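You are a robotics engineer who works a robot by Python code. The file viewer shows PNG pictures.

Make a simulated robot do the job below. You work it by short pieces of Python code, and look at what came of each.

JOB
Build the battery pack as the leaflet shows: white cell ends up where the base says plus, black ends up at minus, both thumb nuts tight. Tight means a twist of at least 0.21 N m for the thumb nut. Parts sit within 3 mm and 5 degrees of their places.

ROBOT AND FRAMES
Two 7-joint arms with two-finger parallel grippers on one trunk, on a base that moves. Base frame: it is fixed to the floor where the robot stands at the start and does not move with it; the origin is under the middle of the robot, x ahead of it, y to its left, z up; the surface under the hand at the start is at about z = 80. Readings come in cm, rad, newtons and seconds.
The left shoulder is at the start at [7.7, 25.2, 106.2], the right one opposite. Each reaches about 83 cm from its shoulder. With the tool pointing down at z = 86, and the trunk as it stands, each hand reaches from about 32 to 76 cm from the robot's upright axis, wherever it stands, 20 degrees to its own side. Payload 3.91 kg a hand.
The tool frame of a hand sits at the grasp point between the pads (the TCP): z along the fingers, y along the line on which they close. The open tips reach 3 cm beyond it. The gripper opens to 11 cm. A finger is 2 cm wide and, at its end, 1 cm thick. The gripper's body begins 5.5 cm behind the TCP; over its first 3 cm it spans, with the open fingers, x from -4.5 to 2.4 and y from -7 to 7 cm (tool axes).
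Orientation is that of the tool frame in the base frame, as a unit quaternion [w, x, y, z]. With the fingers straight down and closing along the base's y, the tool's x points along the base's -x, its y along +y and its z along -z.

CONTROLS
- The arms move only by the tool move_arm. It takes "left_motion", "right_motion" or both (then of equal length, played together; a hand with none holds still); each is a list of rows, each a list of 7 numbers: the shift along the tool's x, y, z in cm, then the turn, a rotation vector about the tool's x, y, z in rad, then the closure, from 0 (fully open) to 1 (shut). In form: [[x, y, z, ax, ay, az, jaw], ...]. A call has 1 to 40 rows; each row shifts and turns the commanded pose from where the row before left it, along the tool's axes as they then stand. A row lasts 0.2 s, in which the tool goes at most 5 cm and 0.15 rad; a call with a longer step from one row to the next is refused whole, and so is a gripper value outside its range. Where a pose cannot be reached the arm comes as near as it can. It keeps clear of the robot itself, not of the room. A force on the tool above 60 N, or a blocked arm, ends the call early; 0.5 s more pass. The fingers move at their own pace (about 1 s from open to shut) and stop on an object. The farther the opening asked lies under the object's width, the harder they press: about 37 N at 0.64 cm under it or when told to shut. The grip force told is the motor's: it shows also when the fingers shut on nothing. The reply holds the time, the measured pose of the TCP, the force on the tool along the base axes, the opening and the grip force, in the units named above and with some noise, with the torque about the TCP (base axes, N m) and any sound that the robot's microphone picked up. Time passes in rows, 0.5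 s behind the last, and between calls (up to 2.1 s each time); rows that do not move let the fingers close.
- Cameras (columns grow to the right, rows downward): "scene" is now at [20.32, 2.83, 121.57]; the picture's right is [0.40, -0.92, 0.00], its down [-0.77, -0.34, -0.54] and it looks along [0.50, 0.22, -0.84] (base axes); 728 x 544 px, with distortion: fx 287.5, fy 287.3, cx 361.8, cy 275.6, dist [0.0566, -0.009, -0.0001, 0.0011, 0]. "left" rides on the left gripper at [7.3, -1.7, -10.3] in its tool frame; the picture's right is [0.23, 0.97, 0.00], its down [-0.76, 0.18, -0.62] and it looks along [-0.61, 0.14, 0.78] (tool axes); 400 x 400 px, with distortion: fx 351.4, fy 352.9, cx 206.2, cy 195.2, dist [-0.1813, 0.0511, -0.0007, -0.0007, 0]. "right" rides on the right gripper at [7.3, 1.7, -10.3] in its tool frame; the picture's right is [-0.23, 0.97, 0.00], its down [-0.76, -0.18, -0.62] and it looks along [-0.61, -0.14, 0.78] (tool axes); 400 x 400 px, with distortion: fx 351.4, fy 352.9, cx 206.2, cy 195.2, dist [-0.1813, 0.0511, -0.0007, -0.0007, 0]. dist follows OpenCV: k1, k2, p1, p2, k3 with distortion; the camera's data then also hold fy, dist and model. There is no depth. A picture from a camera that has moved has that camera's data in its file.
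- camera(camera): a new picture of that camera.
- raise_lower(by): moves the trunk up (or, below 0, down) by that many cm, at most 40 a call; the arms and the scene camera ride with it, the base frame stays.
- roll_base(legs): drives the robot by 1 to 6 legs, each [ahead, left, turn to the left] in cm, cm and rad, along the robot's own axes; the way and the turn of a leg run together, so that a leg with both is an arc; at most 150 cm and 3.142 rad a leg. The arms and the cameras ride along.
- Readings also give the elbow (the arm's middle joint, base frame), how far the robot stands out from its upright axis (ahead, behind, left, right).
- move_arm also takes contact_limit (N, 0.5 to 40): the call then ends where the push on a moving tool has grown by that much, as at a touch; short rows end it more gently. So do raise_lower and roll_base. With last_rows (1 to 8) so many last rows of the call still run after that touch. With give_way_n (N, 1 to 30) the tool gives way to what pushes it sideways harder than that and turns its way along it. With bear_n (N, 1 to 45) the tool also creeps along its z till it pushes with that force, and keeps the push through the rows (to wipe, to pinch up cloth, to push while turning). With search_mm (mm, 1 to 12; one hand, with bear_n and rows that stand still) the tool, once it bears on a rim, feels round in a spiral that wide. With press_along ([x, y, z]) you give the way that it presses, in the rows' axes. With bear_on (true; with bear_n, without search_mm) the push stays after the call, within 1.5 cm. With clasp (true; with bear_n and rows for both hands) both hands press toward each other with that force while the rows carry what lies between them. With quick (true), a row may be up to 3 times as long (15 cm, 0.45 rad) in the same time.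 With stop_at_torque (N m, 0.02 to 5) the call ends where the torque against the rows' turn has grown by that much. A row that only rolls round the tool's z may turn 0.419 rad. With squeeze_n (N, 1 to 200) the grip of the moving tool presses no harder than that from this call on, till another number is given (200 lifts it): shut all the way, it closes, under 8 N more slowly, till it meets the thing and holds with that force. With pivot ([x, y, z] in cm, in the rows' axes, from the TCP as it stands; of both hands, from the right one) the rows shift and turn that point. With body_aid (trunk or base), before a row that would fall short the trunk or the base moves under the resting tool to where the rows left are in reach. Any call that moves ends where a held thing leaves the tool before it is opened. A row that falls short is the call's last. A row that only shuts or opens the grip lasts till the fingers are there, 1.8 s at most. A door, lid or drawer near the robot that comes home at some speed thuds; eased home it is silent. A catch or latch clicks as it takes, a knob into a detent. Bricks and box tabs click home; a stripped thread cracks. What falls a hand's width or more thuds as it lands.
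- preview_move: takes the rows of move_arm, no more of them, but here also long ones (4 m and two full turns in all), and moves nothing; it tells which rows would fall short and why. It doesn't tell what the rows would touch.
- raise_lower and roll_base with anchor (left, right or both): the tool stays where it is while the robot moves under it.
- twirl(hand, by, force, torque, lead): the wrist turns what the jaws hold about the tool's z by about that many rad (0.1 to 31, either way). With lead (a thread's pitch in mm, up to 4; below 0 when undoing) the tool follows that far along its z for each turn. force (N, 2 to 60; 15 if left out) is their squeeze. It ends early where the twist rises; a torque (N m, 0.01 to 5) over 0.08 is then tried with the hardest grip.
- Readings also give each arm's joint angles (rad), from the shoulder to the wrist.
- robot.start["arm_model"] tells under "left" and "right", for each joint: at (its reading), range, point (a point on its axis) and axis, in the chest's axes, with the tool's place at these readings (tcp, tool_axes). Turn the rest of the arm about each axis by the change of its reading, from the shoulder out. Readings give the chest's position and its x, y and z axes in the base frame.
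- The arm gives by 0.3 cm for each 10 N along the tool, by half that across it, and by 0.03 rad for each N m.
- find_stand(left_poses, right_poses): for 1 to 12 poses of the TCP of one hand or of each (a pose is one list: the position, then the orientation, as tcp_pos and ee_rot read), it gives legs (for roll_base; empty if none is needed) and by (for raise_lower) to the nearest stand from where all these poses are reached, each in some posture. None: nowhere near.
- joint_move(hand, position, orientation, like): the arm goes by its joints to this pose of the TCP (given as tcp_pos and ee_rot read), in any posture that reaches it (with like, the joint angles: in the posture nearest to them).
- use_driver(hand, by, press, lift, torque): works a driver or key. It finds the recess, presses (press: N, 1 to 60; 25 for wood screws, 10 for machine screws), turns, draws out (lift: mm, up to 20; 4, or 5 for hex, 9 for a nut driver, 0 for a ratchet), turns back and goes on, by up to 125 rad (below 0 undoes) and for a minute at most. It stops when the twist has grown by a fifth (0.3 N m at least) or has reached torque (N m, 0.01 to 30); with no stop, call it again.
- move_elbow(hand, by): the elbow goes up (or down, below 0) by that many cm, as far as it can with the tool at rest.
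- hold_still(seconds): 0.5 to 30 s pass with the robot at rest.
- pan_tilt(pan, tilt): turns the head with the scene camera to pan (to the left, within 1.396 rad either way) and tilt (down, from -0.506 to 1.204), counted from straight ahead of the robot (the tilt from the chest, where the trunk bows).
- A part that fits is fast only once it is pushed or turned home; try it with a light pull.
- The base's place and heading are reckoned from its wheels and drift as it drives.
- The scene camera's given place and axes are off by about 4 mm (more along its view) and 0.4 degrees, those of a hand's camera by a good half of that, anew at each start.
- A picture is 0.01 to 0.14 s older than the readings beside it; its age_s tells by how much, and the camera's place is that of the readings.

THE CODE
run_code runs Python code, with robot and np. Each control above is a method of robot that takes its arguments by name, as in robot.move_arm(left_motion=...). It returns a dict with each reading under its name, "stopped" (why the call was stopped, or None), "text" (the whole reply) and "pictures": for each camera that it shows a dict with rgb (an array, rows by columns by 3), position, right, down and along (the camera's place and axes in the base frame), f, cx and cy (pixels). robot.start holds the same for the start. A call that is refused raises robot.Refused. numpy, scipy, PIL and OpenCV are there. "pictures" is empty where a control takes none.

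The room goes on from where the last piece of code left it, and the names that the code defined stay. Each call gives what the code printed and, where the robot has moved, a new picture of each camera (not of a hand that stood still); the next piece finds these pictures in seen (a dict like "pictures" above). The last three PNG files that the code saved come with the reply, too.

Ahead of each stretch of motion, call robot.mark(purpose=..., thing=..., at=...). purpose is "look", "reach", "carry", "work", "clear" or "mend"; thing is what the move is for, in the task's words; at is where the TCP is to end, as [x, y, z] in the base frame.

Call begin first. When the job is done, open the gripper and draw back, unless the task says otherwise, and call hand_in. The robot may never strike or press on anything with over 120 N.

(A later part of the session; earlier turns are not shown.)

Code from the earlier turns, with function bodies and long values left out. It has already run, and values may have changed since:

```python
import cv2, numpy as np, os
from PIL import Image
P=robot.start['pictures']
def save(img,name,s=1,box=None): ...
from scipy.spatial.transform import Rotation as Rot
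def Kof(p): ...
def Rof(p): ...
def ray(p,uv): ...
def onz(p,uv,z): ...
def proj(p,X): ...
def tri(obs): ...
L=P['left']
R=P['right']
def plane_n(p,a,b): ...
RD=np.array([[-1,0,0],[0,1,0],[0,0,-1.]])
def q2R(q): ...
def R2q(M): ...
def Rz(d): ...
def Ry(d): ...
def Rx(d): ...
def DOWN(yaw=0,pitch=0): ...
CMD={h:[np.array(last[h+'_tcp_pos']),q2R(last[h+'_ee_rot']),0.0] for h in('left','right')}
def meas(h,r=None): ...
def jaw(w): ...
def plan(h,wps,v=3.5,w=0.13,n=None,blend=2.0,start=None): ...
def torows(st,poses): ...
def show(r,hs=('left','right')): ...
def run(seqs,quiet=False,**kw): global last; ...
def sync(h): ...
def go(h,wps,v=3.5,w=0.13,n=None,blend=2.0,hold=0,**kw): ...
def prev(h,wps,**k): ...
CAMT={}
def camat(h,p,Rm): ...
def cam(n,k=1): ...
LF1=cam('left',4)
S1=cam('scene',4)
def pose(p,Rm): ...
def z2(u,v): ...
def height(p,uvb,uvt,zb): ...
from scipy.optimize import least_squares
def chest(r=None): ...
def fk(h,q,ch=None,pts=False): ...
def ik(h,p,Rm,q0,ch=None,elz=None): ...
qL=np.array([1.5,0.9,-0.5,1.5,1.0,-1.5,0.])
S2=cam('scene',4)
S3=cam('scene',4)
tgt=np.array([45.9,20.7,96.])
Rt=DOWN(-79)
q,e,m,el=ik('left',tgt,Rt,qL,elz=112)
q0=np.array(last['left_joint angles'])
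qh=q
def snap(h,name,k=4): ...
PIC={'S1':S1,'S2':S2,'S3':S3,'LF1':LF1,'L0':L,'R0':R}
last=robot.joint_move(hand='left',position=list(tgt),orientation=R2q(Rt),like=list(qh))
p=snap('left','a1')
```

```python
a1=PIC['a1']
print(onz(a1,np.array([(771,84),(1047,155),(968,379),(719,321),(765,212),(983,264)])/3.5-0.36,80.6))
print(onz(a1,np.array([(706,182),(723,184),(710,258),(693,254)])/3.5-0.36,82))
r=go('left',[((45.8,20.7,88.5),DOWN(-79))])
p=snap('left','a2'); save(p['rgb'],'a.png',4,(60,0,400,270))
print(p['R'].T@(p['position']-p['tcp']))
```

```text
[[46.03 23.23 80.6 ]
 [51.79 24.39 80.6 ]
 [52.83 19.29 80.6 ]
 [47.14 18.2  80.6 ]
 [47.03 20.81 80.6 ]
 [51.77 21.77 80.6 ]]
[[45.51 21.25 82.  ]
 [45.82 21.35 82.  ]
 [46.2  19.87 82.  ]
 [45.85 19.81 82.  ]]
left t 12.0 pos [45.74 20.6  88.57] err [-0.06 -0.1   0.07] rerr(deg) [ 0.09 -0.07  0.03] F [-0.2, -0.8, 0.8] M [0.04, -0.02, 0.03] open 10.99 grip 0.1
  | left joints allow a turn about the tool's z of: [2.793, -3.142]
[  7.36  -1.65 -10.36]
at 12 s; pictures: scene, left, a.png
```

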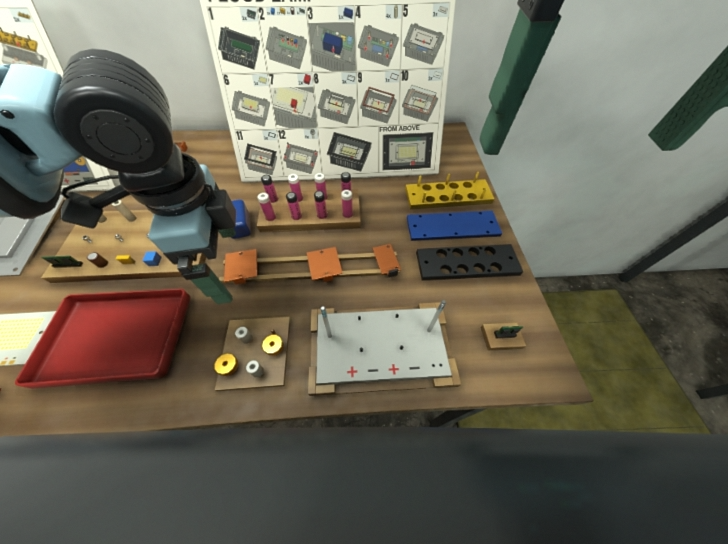

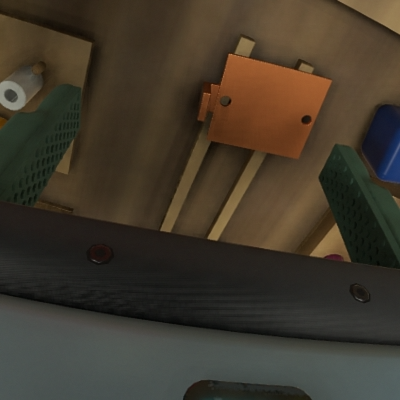

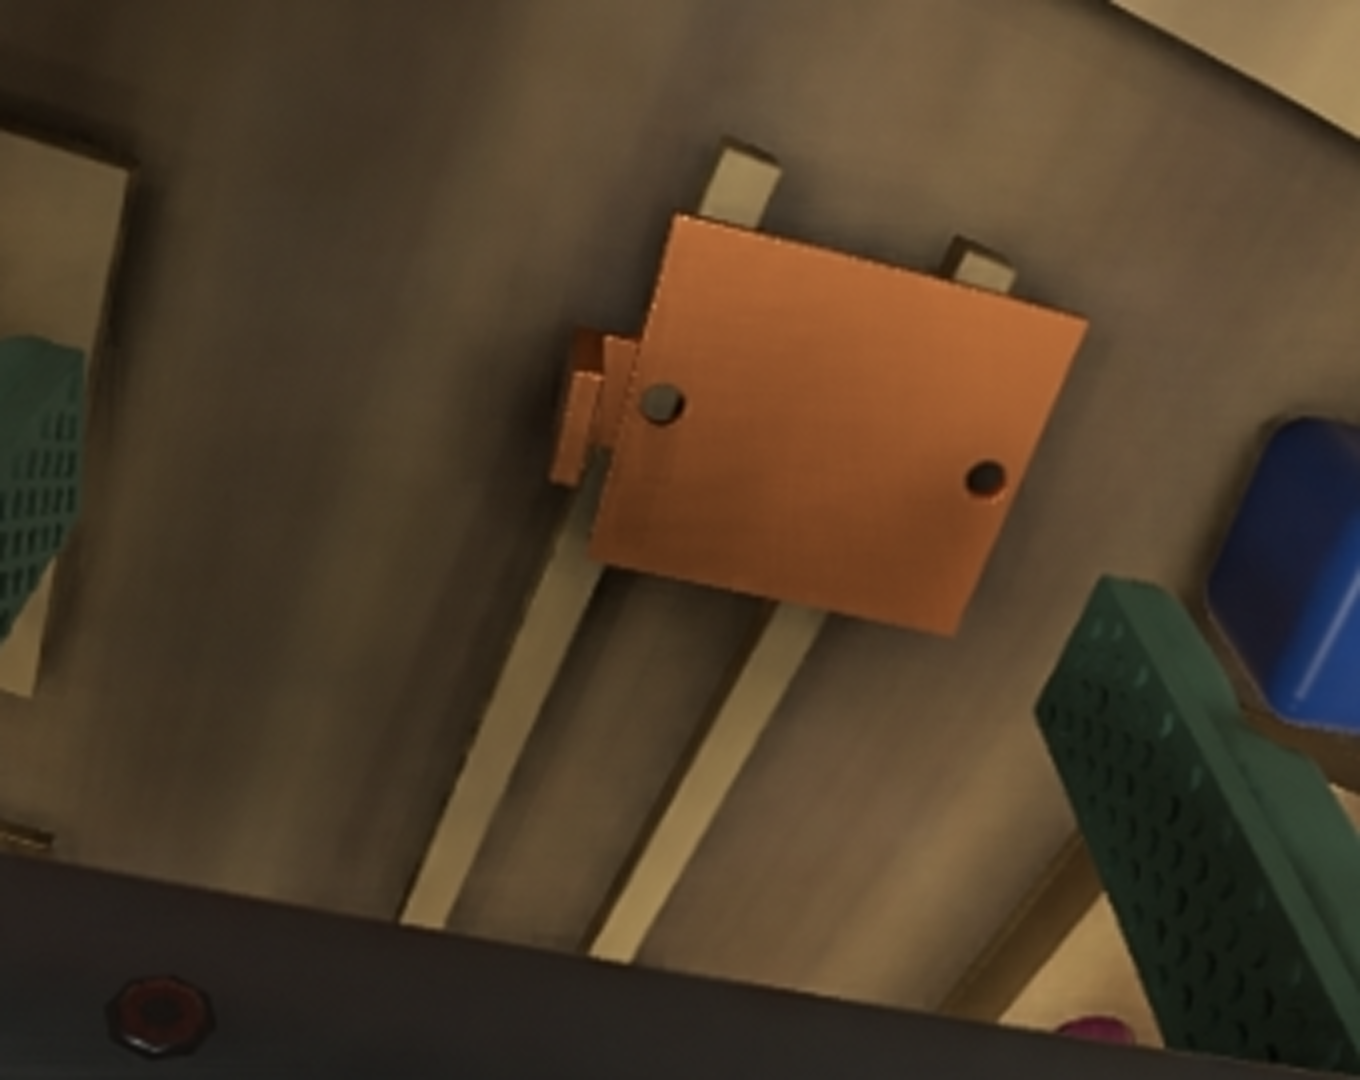

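```python
from scipy.ndimage import map_coordinates, gaussian_filter
def seg(a,b,n=None,m=0.08):
    a=np.array(a,float);b=np.array(b,float); n=n or 14
    t=np.linspace(m,1-m,n)[:,None]; return a+(b-a)*t, np.tile((b-a)/np.linalg.norm(b-a),(n,1))
def circ(c,r,n=20,a0=0,a1=360):
    a=np.radians(np.linspace(a0,a1,n,endpoint=(a1-a0)<360))
    return np.array(c,float)+r*np.c_[np.cos(a),np.sin(a),0*a], np.c_[-np.sin(a),np.cos(a),0*a]
def xf(curves,t,Rm): return [(c@Rm.T+t,d@Rm.T) for c,d in curves]
def cat(curves): return np.vstack([c for c,d in curves]),np.vstack([d for c,d in curves])
def gripmask(p):
    if 'mask' in p: return p['mask']
    if p.get('hand','scene')=='scene': p['mask']=np.zeros(p['rgb'].shape[:2],bool); return p['mask']
    im=p['rgb'].astype(float); r_,g_,b_=im[...,0],im[...,1],im[...,2]
    m=(g_>r_*1.12+1)&(g_>b_*1.03)&(g_<150)
    m=cv2.morphologyEx(m.astype(np.uint8),cv2.MORPH_CLOSE,np.ones((5,5),np.uint8))
    m=cv2.morphologyEx(m,cv2.MORPH_OPEN,np.ones((5,5),np.uint8))
    yy,xx=np.mgrid[:400,:400]
    if p['hand']=='left': m[yy>201+xx*0.165]=1
    else: m[yy>272-xx*0.165]=1
    p['mask']=cv2.dilate(m,np.ones((5,5),np.uint8))>0; return p['mask']
def findedges(p,X,D,rng=3.0,thr=4.0,sig=0.7):
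    key='sm%.1f'%sig
    if key not in p: p[key]=[gaussian_filter(p['rgb'][...,k].astype(float),sig) for k in range(3)]
    uv=proj(p,X); t=proj(p,X+0.01*D)-uv; t/=np.linalg.norm(t,axis=1,keepdims=True)+1e-12
    n=np.c_[-t[:,1],t[:,0]]
    s=np.arange(-rng-0.5,rng+0.51,0.125)
    prof=0
    for o in(-0.7,0,0.7):
        pts=uv[:,None]+n[:,None]*s[None,:,None]+t[:,None]*o
        prof=prof+np.stack([map_coordinates(c,[pts[...,1],pts[...,0]],order=3,mode='nearest') for c in p[key]],-1)/3
    g=np.linalg.norm(prof[:,8:]-prof[:,:-8],axis=-1); sc=s[4:-4]
    pk=(g[:,1:-1]>=g[:,:-2])&(g[:,1:-1]>=g[:,2:])
    score=np.where(pk,g[:,1:-1]*np.exp(-0.5*(sc[1:-1]/rng)**2),0)
    i=score.argmax(1)+1; k=np.arange(len(X))
    a,b,c=g[k,i-1],g[k,i],g[k,i+1]
    off=sc[i]+0.125*0.5*(a-c)/np.minimum(a-2*b+c,-1e-9)
    H,W=p['rgb'].shape[:2]
    ok=(score.max(1)>thr)&(uv[:,0]>3)&(uv[:,0]<W-4)&(uv[:,1]>3)&(uv[:,1]<H-4)
    m=gripmask(p); ok&=~m[np.clip(uv[:,1].round().astype(int),0,H-1),np.clip(uv[:,0].round().astype(int),0,W-1)]
    return uv+n*np.clip(off,-rng,rng)[:,None],n,ok
def fit(model,x0,pics,free=None,rngs=(4,2.5,1.5,1.2),prior=None,thr=4.0,verbose=True):
    """model(x,pic)->curves in the base frame; x: dict"""
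    x=dict(x0); free=free or list(x); prior=prior or {}
    for rng in rngs:
        E=[findedges(p,*cat(model(x,p)),rng=rng,thr=thr) for p in pics]
        def res(v):
            y=dict(x); y.update(zip(free,v)); o=[]
            for p,(e,n,ok) in zip(pics,E):
                o.append((((proj(p,cat(model(y,p))[0])-e)*n).sum(1))[ok])
            o.append([0.3*(y[k]-x0[k])/s for k,s in prior.items()])
            return np.concatenate(o)
        s=least_squares(res,[x[k] for k in free],loss='soft_l1' if rng>2 else 'cauchy',f_scale=0.3,x_scale='jac',diff_step=None)
        x.update(zip(free,[float(a) for a in s.x]))
    try: sd=np.sqrt(np.diag(np.linalg.inv(s.jac.T@s.jac)))*0.3
    except Exception: sd=np.zeros(len(free))
    if verbose: print('n',len(s.fun),'med|r| %.2f'%np.median(np.abs(s.fun)),' '.join('%s=%.3f(%.3f)'%(k,x[k],d) for k,d in zip(free,sd)))
    return x
def overlay(p,curves,name,s=5,box=None,pts=None,gain=1.0):
    X,D=cat(curves); uv=proj(p,X); H,W=p['rgb'].shape[:2]
    if box is None:
        lo=np.maximum(uv.min(0)-20,0).astype(int); hi=np.minimum(uv.max(0)+20,[W,H]).astype(int); box=(lo[0],lo[1],hi[0],hi[1])
        s=min(10,1300/max(box[2]-box[0],box[3]-box[1]))
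    im=cv2.resize(np.clip(p['rgb'][box[1]:box[3],box[0]:box[2]]*float(gain),0,255).astype(np.uint8),None,fx=s,fy=s,interpolation=cv2.INTER_CUBIC)
    for u in uv: cv2.circle(im,tuple(np.round(((u-box[:2]+0.5)*s-0.5)*8).astype(int).tolist()),12,(0,255,255),-1,cv2.LINE_AA,3)
    if pts is not None:
        for u in proj(p,np.array(pts).reshape(-1,3)): cv2.drawMarker(im,tuple(np.round((u-box[:2]+0.5)*s-0.5).astype(int).tolist()),(255,0,255),cv2.MARKER_CROSS,14,1)
    Image.fromarray(im).save(name); return box,s
def px(u,v,s,box=(0,0)): return np.array([(u+0.5)/s-0.5+box[0],(v+0.5)/s-0.5+box[1]])
def pose6(x): return np.array([x['x'],x['y'],x['z']]),Rz(x['yaw'])@Ry(x.get('ry',0))@Rx(x.get('rx',0))
def wide_local(x,tab=True):
    D,a,W,r=x['D'],x['a'],x['W']/2,x['r']
    c=[seg((-a,W,0),(D+a,W,0)),seg((D+a,W,0),(D+a,-W,0)),seg((D+a,-W,0),(-a,-W,0)),seg((-a,W,0),(-a,1.0,0),6),seg((-a,-W,0),(-a,-1.0,0),6),circ((0,0,0),r,14),circ((D,0,0),r,14)]
    if tab:
        t0,t1,tw,H=x['t0'],x['t1'],x['tw']/2,x['H']
        c+=[seg((-t0,tw,H),(-t0,-tw,H),6),seg((-t1,tw,H),(-t1,-tw,H),6),seg((-t0,tw,H),(-t1,tw,H),2,0.35),seg((-t0,-tw,H),(-t1,-tw,H),2,0.35)]
    return c
def wide_model(x,p): return xf(wide_local(x),*pose6(x))
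a2=PIC['a2']
print(tri([(a1,px(765,212,3.5)),(a2,px(661,404,4,(60,0)))]),tri([(a1,px(983,264,3.5)),(a2,px(985,479,4,(60,0)))]))
print(tri([(a1,px(706,182,3.5)),(a2,px(573,371,4,(60,0)))]),tri([(a1,px(710,258,3.5)),(a2,px(577,487,4,(60,0)))]))
x0=dict(x=47.03,y=20.81,z=80.6,yaw=11.3,D=4.84,a=0.5,W=5.2,r=0.3,t0=0.9,t1=1.25,tw=1.55,H=1.3)
xw=fit(wide_model,x0,[a1,a2])
overlay(a2,wide_model(xw,a2),'a.png');overlay(a1,wide_model(xw,a1),'b.png')
for p in(a1,a2): print(p['position']-p['R']@np.array([7.3,-1.7,-10.3]),p['tcp'],fk('left',p['q'])[0])
```

```text
(array([46.91, 20.87, 80.98]), [array([-1. ,  0.2]), array([ 1.4, -0.2])]) (array([51.67, 21.75, 80.79]), [array([-0.8,  0.5]), array([ 1. , -0.6])])
(array([45.4 , 21.32, 82.37]), [array([-1.,  0.]), array([ 1.4, -0. ])]) (array([46.01, 20.12, 82.87]), [array([-1.2,  0. ]), array([ 1.6, -0. ])])
n 157 med|r| 0.12 x=46.745(0.012) y=20.993(0.017) z=81.466(0.048) yaw=11.275(0.086) D=4.672(0.020) a=0.470(0.008) W=5.035(0.013) r=0.298(0.005) t0=0.906(0.012) t1=1.197(0.014) tw=1.523(0.018) H=1.309(0.026)
[46.04 20.82 95.96] [46.   20.68 96.02] [45.97 20.75 95.79]
[45.78 20.67 88.63] [45.74 20.6  88.57] [45.8  20.65 88.57]
at 12 s; pictures: a.png, b.png
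```

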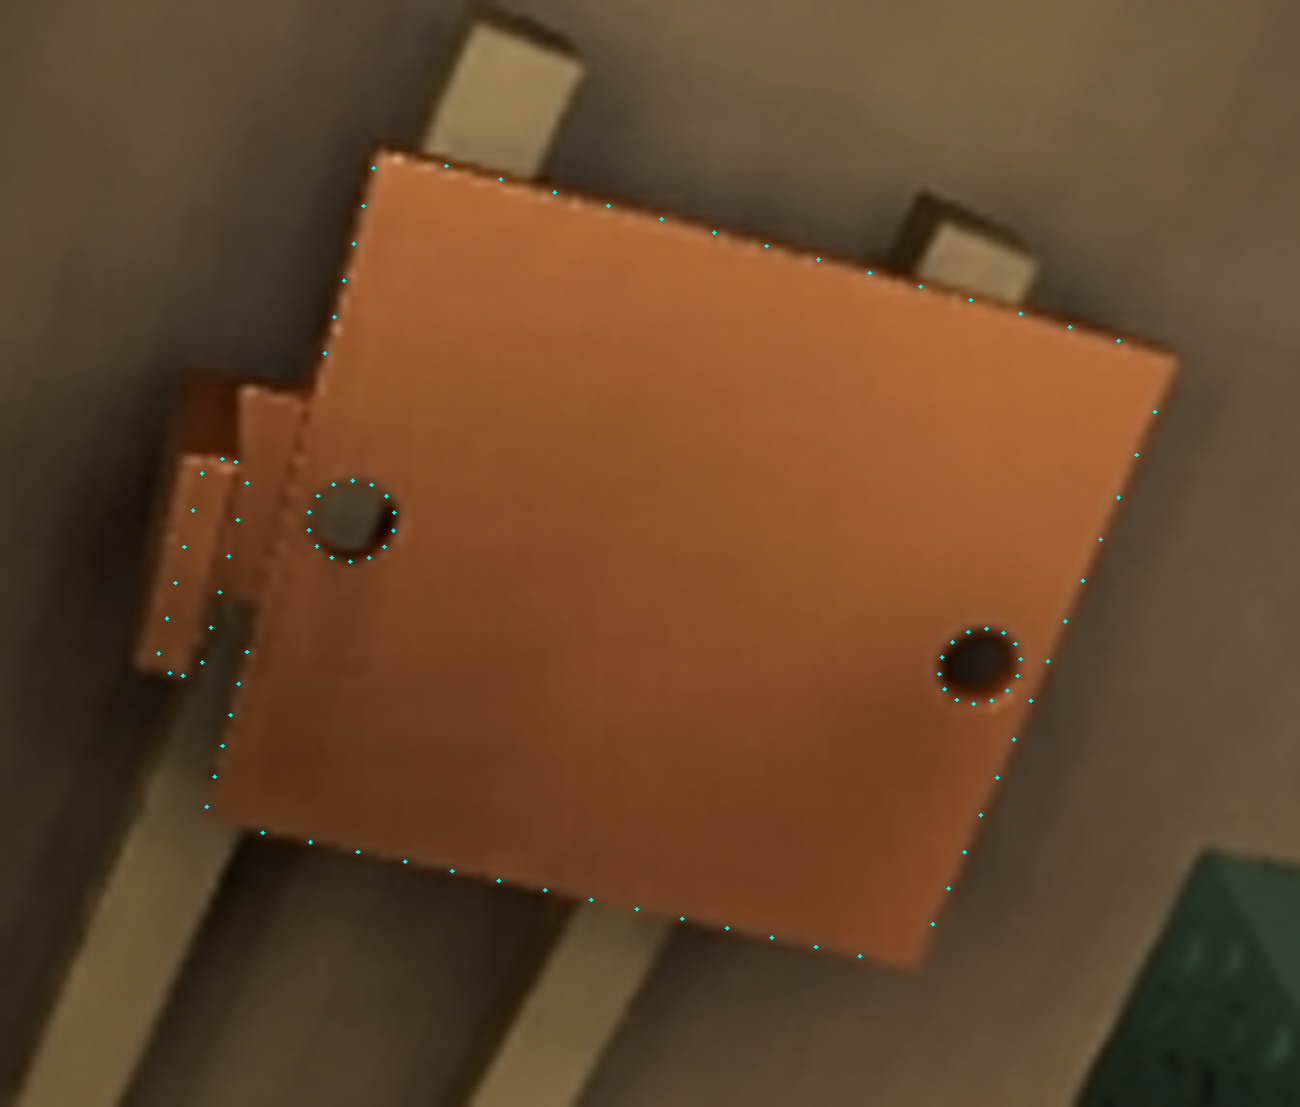

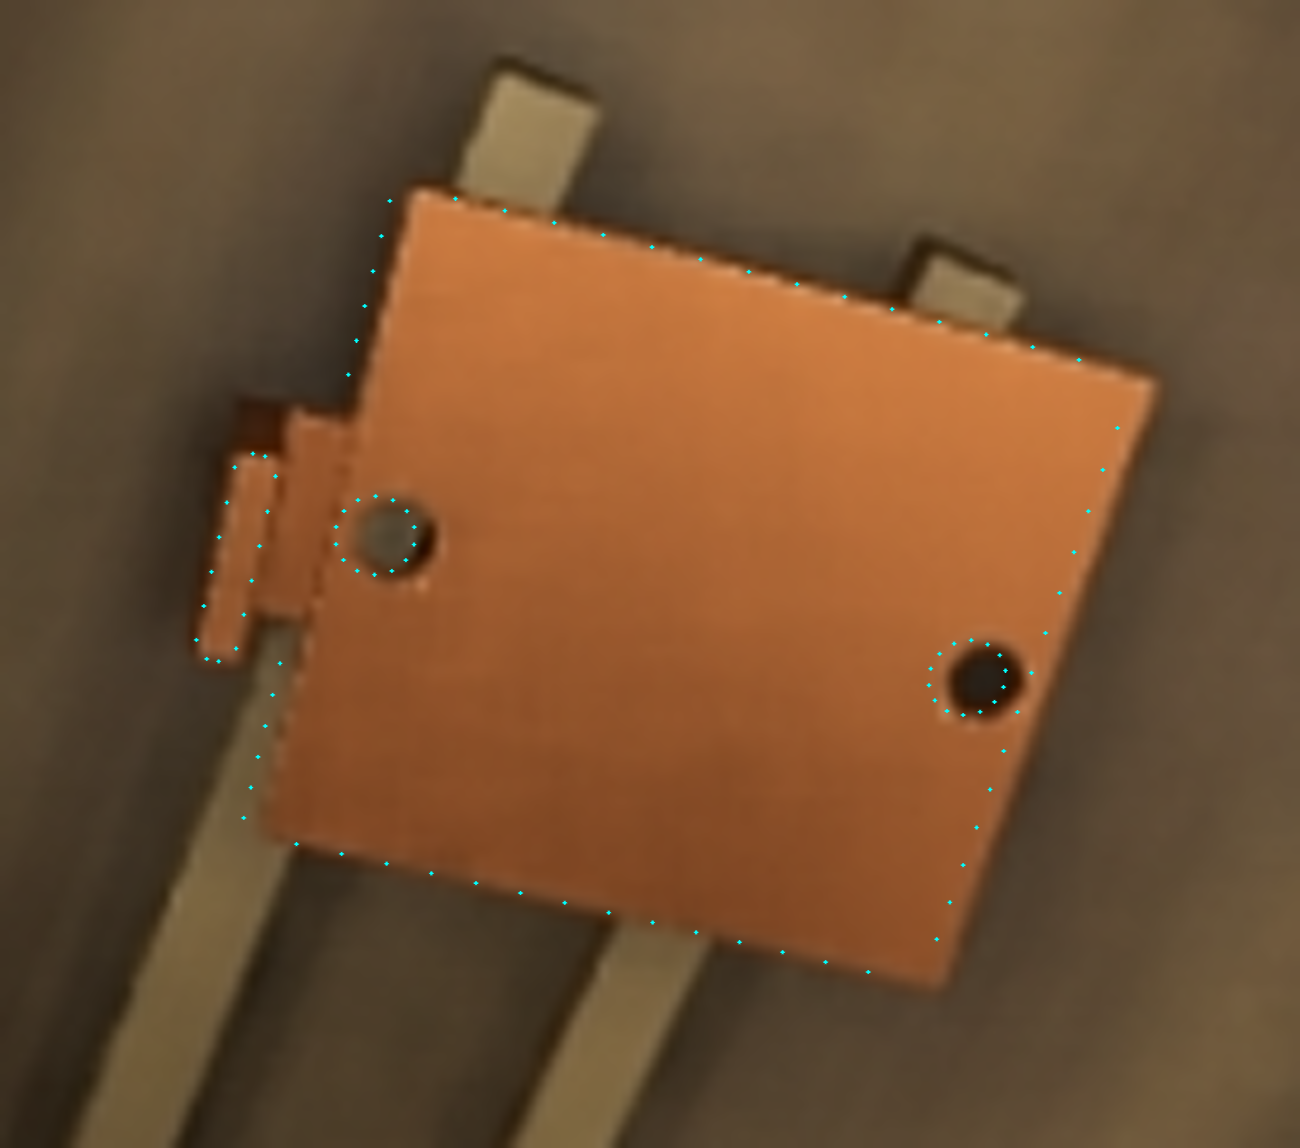

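```python
S4=snap('scene','S4')
np.set_printoptions(precision=4)
for p in(S3,S4): print(p['position'],p['right'],p['along'])
def shift(pa,pb,box):
    g=lambda p:cv2.cvtColor(p['rgb'][box[1]:box[3],box[0]:box[2]],cv2.COLOR_RGB2GRAY).astype(np.float32)
    W=np.eye(2,3,dtype=np.float32)
    _,W=cv2.findTransformECC(g(pa),g(pb),W,cv2.MOTION_TRANSLATION,(3,100,1e-6),None,3); return W[:,2]
for box in[(300,290,470,400),(400,170,530,290),(215,310,295,395),(260,20,440,170),(20,290,190,390)]:
    c=np.array([(box[0]+box[2])/2,(box[1]+box[3])/2]); X=onz(S3,c,81)
    print(box,shift(S3,S4,box),proj(S4,X)-c)
print(last['text'])
for p in(a1,a2): print(p['position'],np.degrees(Rot.from_matrix((p['R'].T@Rof(p))@CAMT['left'][1].T).as_rotvec()),p['age_s'])
np.set_printoptions(precision=2)
```

```text
[ 20.91  -0.01 121.56] [-0.0009 -1.      0.    ] [ 0.5411 -0.0005 -0.841 ]
[ 20.98   0.   121.3 ] [-0.001  -1.      0.0001] [ 0.541  -0.0006 -0.841 ]
(300, 290, 470, 400) [ 0.1877 -0.0686] [ 0.1824 -0.1679]
(400, 170, 530, 290) [ 0.4382 -0.7116] [ 0.5218 -0.6982]
(215, 310, 295, 395) [-0.5795  0.1039] [-0.6369 -0.1088]
(260, 20, 440, 170) [-0.0661 -1.2871] [-0.0498 -0.9514]
(20, 290, 190, 390) [-1.5968 -0.4056] [-1.6352 -0.1676]
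clock: 12.0
left_tcp_pos: [45.74, 20.6, 88.57]
left_ee_rot: [0.0, 0.636, 0.772, 0.001]
left_contact_force: [-0.2, -0.8, 0.8]
left_moment: [0.04, -0.02, 0.03]
left_opening: 10.99
left_gripper_force: 0.1
left_joint angles: [2.281, 0.845, -1.695, 2.054, 1.648, -1.513, -0.178]
left_elbow: [31.81, 48.01, 109.19]
right_tcp_pos: [40.6, -14.96, 111.26]
right_ee_rot: [0.0, 0.0, 1.0, 0.0]
right_contact_force: [0.3, -0.1, 0.1]
right_moment: [0.02, 0.0, 0.02]
right_opening: 11.01
right_gripper_force: 0.0
right_joint angles: [2.436, 0.595, -1.148, 1.902, -1.101, 2.018, -1.672]
right_elbow: [35.12, -41.65, 115.94]
left joints allow a turn about the tool's z of: [2.793, -3.142]
trunk travel left (down, up): [-32.5, 18.9]
robot x, y, heading: [0.02, 0.18, -0.003]
stands out: [52.9, 31.2, 54.8, 48.9]
chest position: [6.11, 0.04, 107.07]
chest axes: [[0.8444, 0.0, -0.5358], [0.0, 1.0, -0.0001], [0.5358, 0.0001, 0.8444]]
head pan, tilt: [-0.002, 0.998]
[ 42.93  27.64 106.26] [-0.0433 -0.027  -0.0393] 0.043
[42.7  27.49 98.94] [-0.177  -0.0799 -0.0769] 0.016
at 12 s; pictures: none, as the robot has not moved
```

```python
def toolpic(p,h=None):
    h=h or p['hand']; c=dict(p); M=CAMT[h][1]
    c.update(position=np.array([7.3,-1.7 if h=='left' else 1.7,-10.3]),right=M[:,0],down=M[:,1],along=M[:,2]); return c
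c=toolpic(a2)
cur=[]
for sy in(-1,1):
    cur+=[seg((-1,5.5*sy,3),(1,5.5*sy,3),6,0),seg((1,5.5*sy,3),(1,5.5*sy,-3),10,0),seg((-1,5.5*sy,3),(-1,5.5*sy,-3),10,0),seg((1,5.5*sy,3),(1,6.5*sy,3),4,0)]
overlay(c,cur,'a.png',8,(0,70,110,215),gain=2.2);overlay(c,cur,'b.png',8,(300,130,400,275),gain=2.2)
```

```text
at 12 s; pictures: a.png, b.png
```

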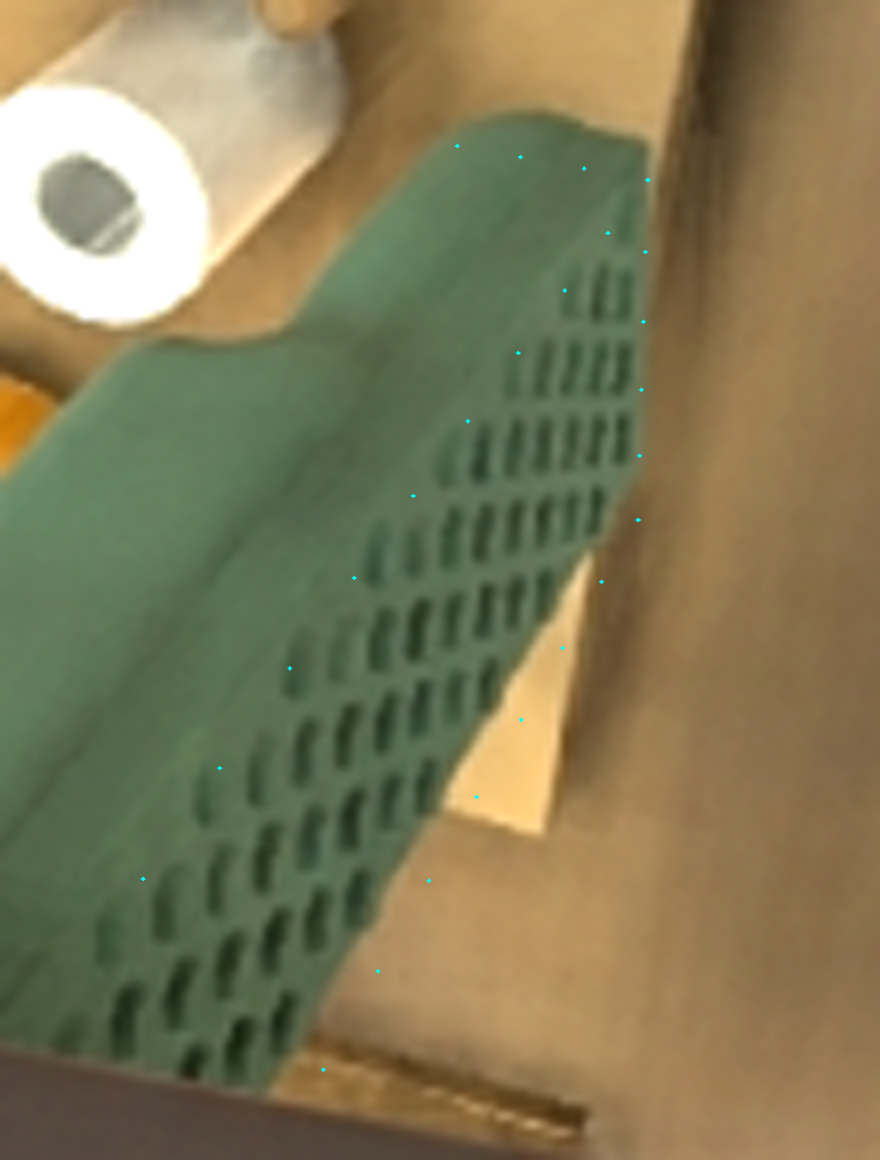

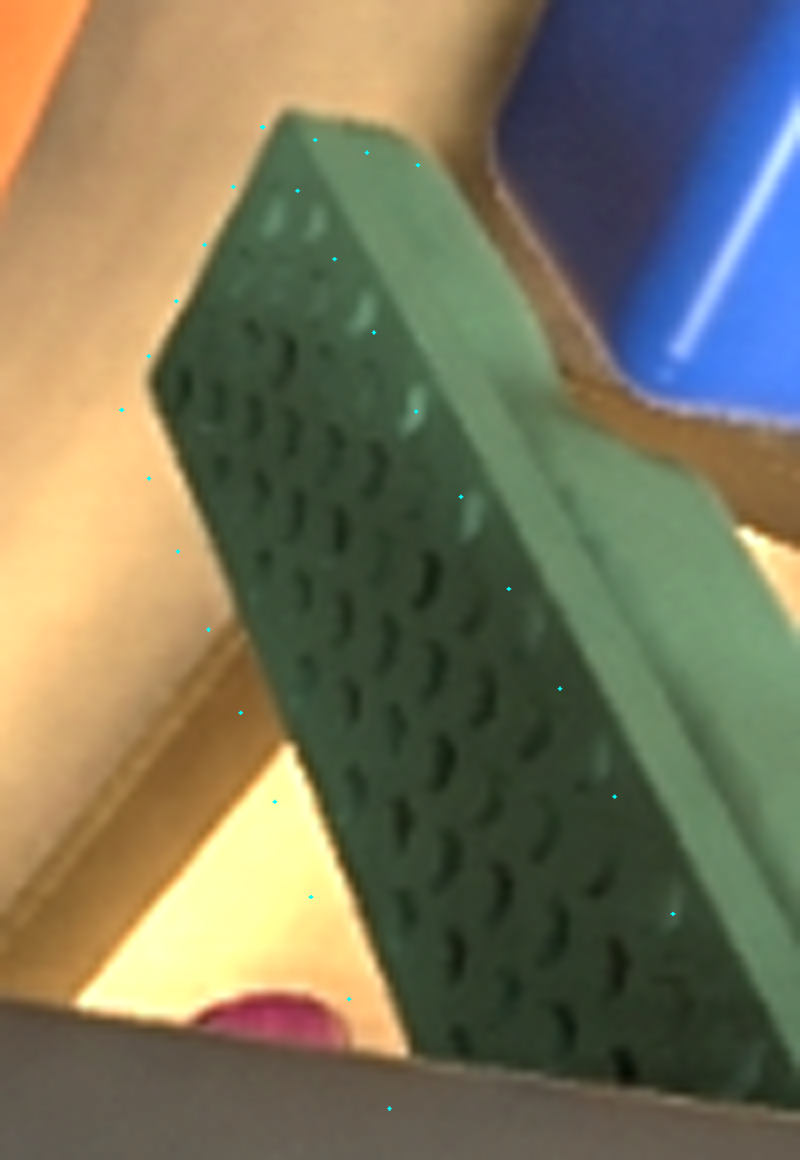

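```python
NOM={'left':np.array([7.3,-1.7,-10.3]),'right':np.array([7.3,1.7,-10.3])}
def nomR(h):
    # exact-ish nominal mount rotation from the start pictures, symmetrised
    c=P['right']; M=RD.T@Rof(c)
    Rm=q2R(robot.start['right_ee_rot']); M=Rm.T@Rof(c)
    if h=='left': M=np.diag([1,-1,1])@M@np.diag([-1,1,1])
    return M
NR={h:nomR(h) for h in NOM}
print(np.round(NR['left'],4),np.round(CAMT['left'][1],4))
for n in('L0','LF1'): PIC[n]['hand']='left'
PIC['R0']['hand']='right'
PIC['R1']=snap('right','R1')
def finger_curves(w=11.0,hw=1.0,tip=3.0,h='left'):
    cur=[]
    for sy in(-1,1):
        y=w/2*sy
        cur+=[seg((-hw,y,tip),(hw,y,tip),10,0.12),seg((-hw,y,tip),(-hw,y,0),14,0.06)]
        if (sy>0)==(h=='left'): cur+=[seg((hw,y,tip),(hw,y,-2),14,0.06)]
    return cur
def mount_model(h):
    def m(x,p):
        Rr=Rot.from_rotvec(np.radians([x['a'],x['b'],x['c']])).as_matrix()
        t=NOM[h]+[x['x'],x['y'],x['z']]
        # express tool points in the nominal camera's frame so that proj() with the nominal pose works
        return [((c-t)@Rr+NOM[h],d@Rr) for c,d in finger_curves(11.0,x['hw'],3.0,h)]
    return m
def nompic(p):
    c=dict(p); h=p['hand']; M=NR[h]
    c.update(position=NOM[h],right=M[:,0],down=M[:,1],along=M[:,2],mask=np.zeros((400,400),bool)); return c
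MX={}
for h,names in(('left',['L0','LF1','a1','a2']),('right',['R0','R1'])):
    pics=[nompic(PIC[n]) for n in names]
    x0=dict(x=0,y=0,z=0,a=0,b=0,c=0,hw=1.0)
    MX[h]=fit(mount_model(h),x0,pics,rngs=(8,5,3,1.5,1.2),prior=dict(x=.25,y=.25,z=.25,a=.25,b=.25,c=.25,hw=0.03),thr=3)
    overlay(pics[-1],mount_model(h)(MX[h],None),h+'.png',3.5,(0,60,400,280),gain=2)
```

```text
[[ 0.23 -0.76 -0.61]
 [ 0.97  0.18  0.14]
 [ 0.   -0.62  0.78]] [[ 0.23 -0.76 -0.61]
 [ 0.97  0.18  0.14]
 [ 0.   -0.62  0.78]]
n 248 med|r| 0.10 x=-0.283(0.018) y=-0.006(0.038) z=0.034(0.018) a=0.338(0.102) b=0.036(0.103) c=-0.311(0.094) hw=0.962(0.002)
n 131 med|r| 0.07 x=0.235(0.029) y=0.069(0.048) z=-0.336(0.025) a=-0.103(0.122) b=-0.085(0.148) c=-0.261(0.114) hw=0.964(0.004)
at 12 s; pictures: left.png, right.png
```

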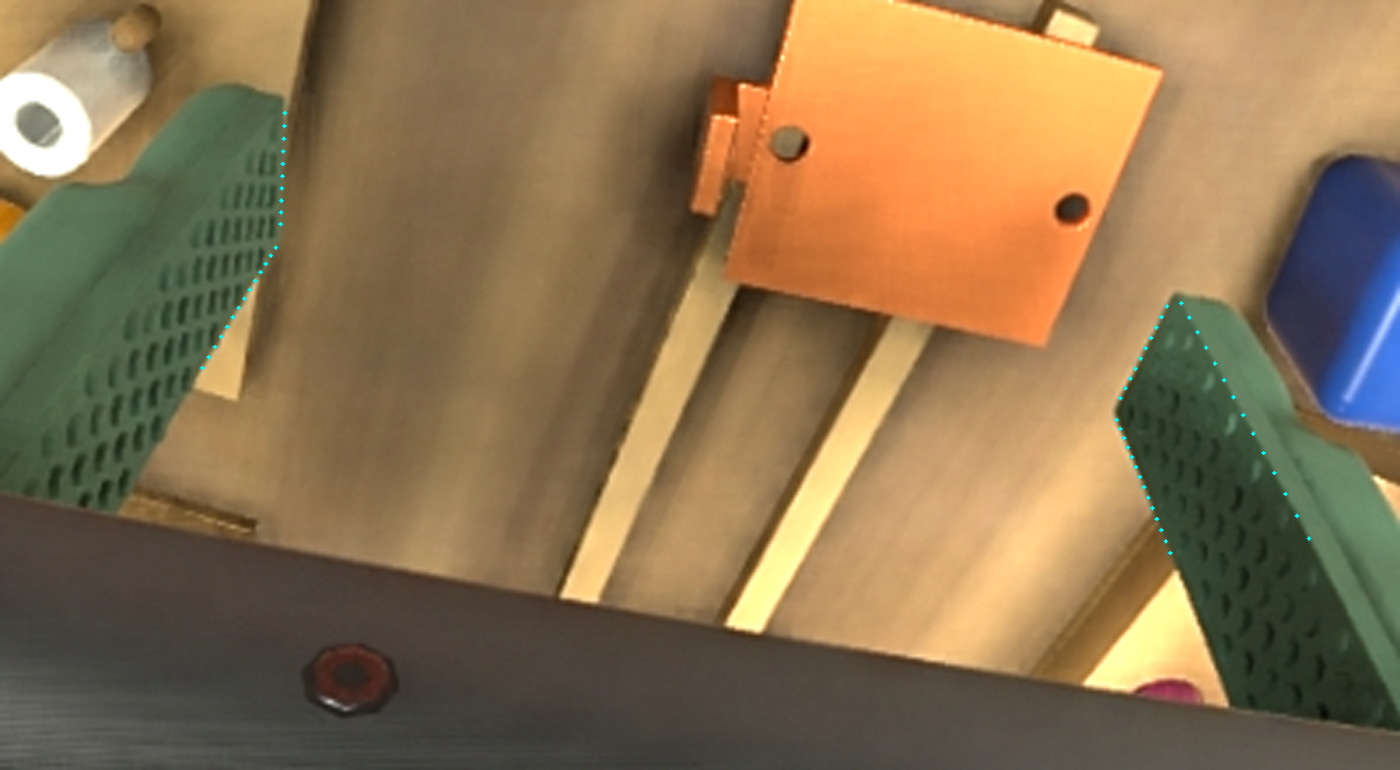

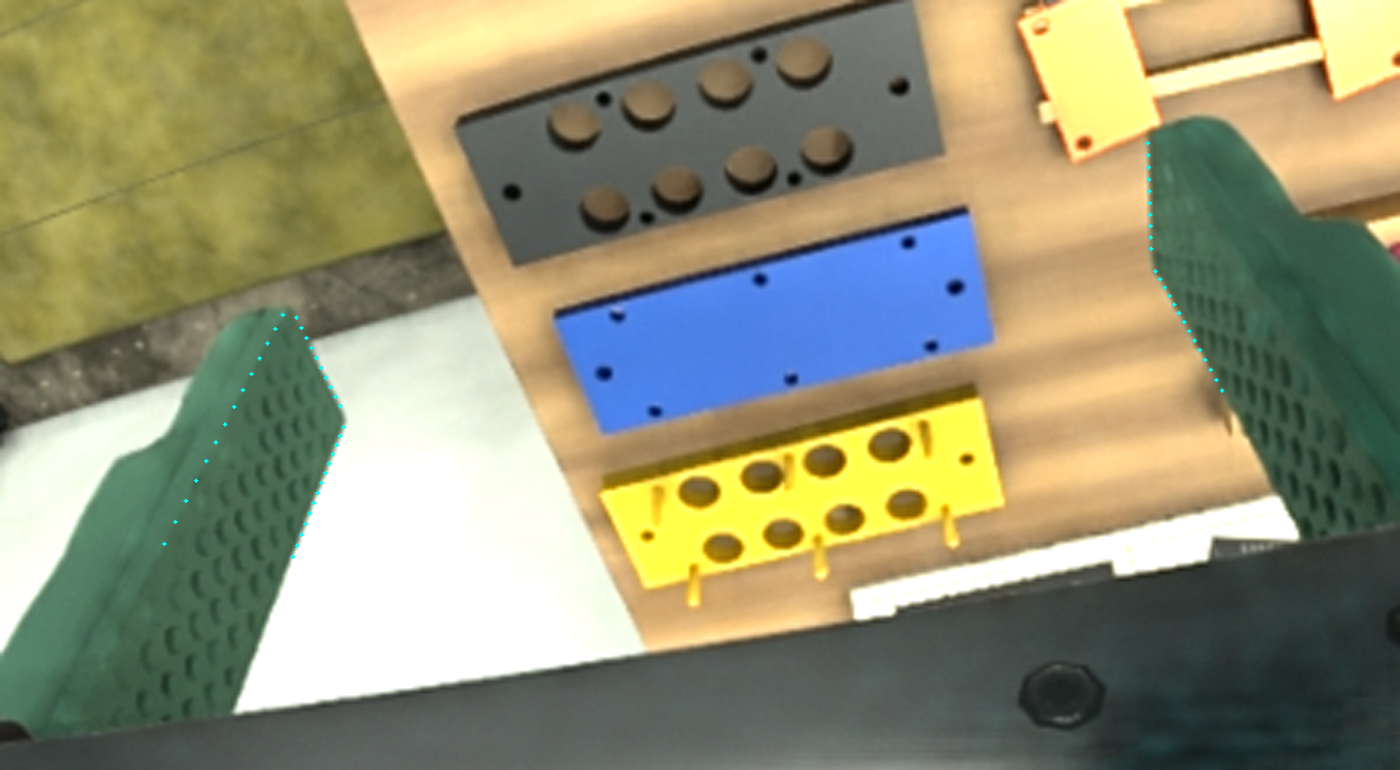

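```python
NOM={'left':np.array([7.308,-1.687,-10.3]),'right':np.array([7.308,1.687,-10.3])}
for h,names in(('left',['L0','LF1','a1','a2']),('right',['R0','R1'])):
    pics=[nompic(PIC[n]) for n in names]
    x0=dict(x=0,y=0,z=0,a=0,b=0,c=0,hw=1.0)
    MX[h]=fit(mount_model(h),x0,pics,rngs=(8,5,3,1.5,1.2),prior=dict(x=.25,y=.25,z=.25,a=.25,b=.25,c=.25,hw=0.03),thr=3)
def mount(h):
    x=MX[h]; Rr=Rot.from_rotvec(np.radians([x['a'],x['b'],x['c']])).as_matrix()
    return NOM[h]+[x['x'],x['y'],x['z']],Rr@NR[h]
def setpose(p,t,Rm):
    mt,mR=mount(p['hand']); M=Rm@mR
    p.update(position=t+Rm@mt,right=M[:,0],down=M[:,1],along=M[:,2],T=t,TR=Rm); return p
def fixpic(p,src='cam'):
    h=p['hand']
    if 'raw' not in p: p['raw']=(np.array(p['position']),Rof(p))
    Rm=p['raw'][1]@NR[h].T; t=p['raw'][0]-Rm@NOM[h]
    p['Tcam']=t
    if src=='tcp': t=p['tcp']
    return setpose(p,t,Rm)
PIC['L0']['tcp']=np.array(robot.start['left_tcp_pos']);PIC['R0']['tcp']=np.array(robot.start['right_tcp_pos']);PIC['LF1']['tcp']=np.array([48.13,66.94,109.56])
for src in('tcp','cam'):
    for n in('L0','LF1','a1','a2','R0','R1'): fixpic(PIC[n],src)
    for n in('L0','a1','a2'):
        x0=dict(xw,x=47,y=20.6,z=80.8,D=4.8,W=5.18,a=0.49)
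        p=PIC[n]
        uv={'L0':px(393,142,3),'a1':px(765,212,3.5),'a2':px(661,404,4,(60,0))}[n]
        x0['x'],x0['y'],_=onz(p,uv,80.8)
        print(src,n,p['Tcam']-p['tcp'],end=' ')
        fit(lambda x,p:xf(wide_local(x,False),*pose6(x)),x0,[p],free=['x','y','yaw','D','W','a'])
```

```text
n 248 med|r| 0.10 x=-0.291(0.018) y=-0.019(0.038) z=0.034(0.018) a=0.339(0.102) b=0.037(0.103) c=-0.311(0.094) hw=0.962(0.002)
n 131 med|r| 0.07 x=0.227(0.029) y=0.081(0.048) z=-0.336(0.025) a=-0.104(0.122) b=-0.085(0.148) c=-0.262(0.115) hw=0.964(0.004)
tcp L0 [ 0.19  0.08 -0.08] n 82 med|r| 0.09 x=46.971(0.014) y=20.599(0.010) yaw=11.792(0.163) D=4.793(0.025) W=5.165(0.015) a=0.493(0.015)
tcp a1 [ 0.02  0.12 -0.06] n 82 med|r| 0.09 x=46.902(0.011) y=20.448(0.008) yaw=11.661(0.124) D=4.787(0.018) W=5.167(0.011) a=0.497(0.010)
tcp a2 [0.05 0.04 0.08] n 82 med|r| 0.10 x=46.790(0.009) y=20.477(0.006) yaw=11.677(0.096) D=4.790(0.016) W=5.182(0.008) a=0.490(0.009)
cam L0 [ 0.19  0.08 -0.08] n 82 med|r| 0.09 x=47.131(0.014) y=20.687(0.010) yaw=11.793(0.162) D=4.783(0.025) W=5.153(0.015) a=0.491(0.015)
cam a1 [ 0.02  0.12 -0.06] n 82 med|r| 0.10 x=46.913(0.011) y=20.583(0.008) yaw=11.659(0.124) D=4.776(0.018) W=5.156(0.011) a=0.496(0.010)
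cam a2 [0.05 0.04 0.08] n 82 med|r| 0.10 x=46.859(0.009) y=20.492(0.006) yaw=11.683(0.097) D=4.808(0.017) W=5.204(0.008) a=0.493(0.009)
at 12 s; pictures: none, as the robot has not moved
```

```python
def snap(h,name,k=4):
    p=cam(h,k); p['name']=name; p['hand']=h
    if h!='scene':
        p['tcp']=meas(h)[0]; p['R']=meas(h)[1]; p['q']=np.array(last[h+'_joint angles']); p['open']=last[h+'_opening']
        p['cmd']=(CMD[h][0].copy(),CMD[h][1].copy()); fixpic(p,'tcp')
    PIC[name]=p; return p
def rel(p,D,DR=None):
    """pose wanted in the picture's frame -> pose to command"""
    return np.array(D)-p['T']+p['cmd'][0],(None if DR is None else DR@p['TR'].T@p['cmd'][1])
a2['cmd']=(CMD['left'][0].copy(),CMD['left'][1].copy()); fixpic(a2,'tcp'); fixpic(a1,'tcp')
WP=dict(D=4.8,a=0.5,W=5.2,r=0.3,t0=0.94,t1=1.24,tw=1.56,H=1.35)
x=fit(wide_model,dict(WP,x=46.79,y=20.48,z=80.76,yaw=11.7),[a2],free=['x','y','z','yaw','t0','t1','tw','H','r'])
overlay(a2,wide_model(x,a2),'a.png')
WP.update({k:x[k] for k in('t0','t1','tw','H','r')})
t,Rm=pose6(x); g=t+Rm@[-(x['t0']+x['t1'])/2,0,3.65]; print(g)
gp,gR=rel(a2,g,DOWN(x['yaw']-90))
r=go('left',[(gp+[0,0,0.0],gR,jaw(1.6))],v=1.2)
p=snap('left','a3'); save(p['rgb'],'b.png',4,(60,0,400,270))
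x3=fit(wide_model,x,[p],free=['x','y','z','yaw'])
t,Rm=pose6(x3); print('tab mid in tool',p['TR'].T@(t+Rm@[-(x['t0']+x['t1'])/2,0,0]-p['T']),p['Tcam']-p['tcp'])
overlay(p,wide_model(x3,p),'c.png')
```

```text
n 98 med|r| 0.12 x=46.812(0.008) y=20.449(0.008) z=80.723(0.019) yaw=11.678(0.105) t0=1.040(0.015) t1=1.384(0.009) tw=1.583(0.019) H=1.372(0.027) r=0.301(0.007)
[45.62 20.2  84.37]
left t 13.4 pos [45.75 20.29 84.23] err [ 0.07 -0.01 -0.07] rerr(deg) [ 0.08 -0.07 -0.13] F [0.3, 0.4, 0.8] M [0.01, -0.01, 0.01] open 1.65 grip 0.1
  | left joints allow a turn about the tool's z of: [2.793, -3.142]
n 74 med|r| 0.12 x=46.946(0.008) y=20.457(0.007) z=80.580(0.014) yaw=11.663(0.079)
tab mid in tool [-0.08 -0.01  3.65] [-0.1   0.01  0.18]
at 13 s; pictures: scene, left, a.png, b.png, c.png
```

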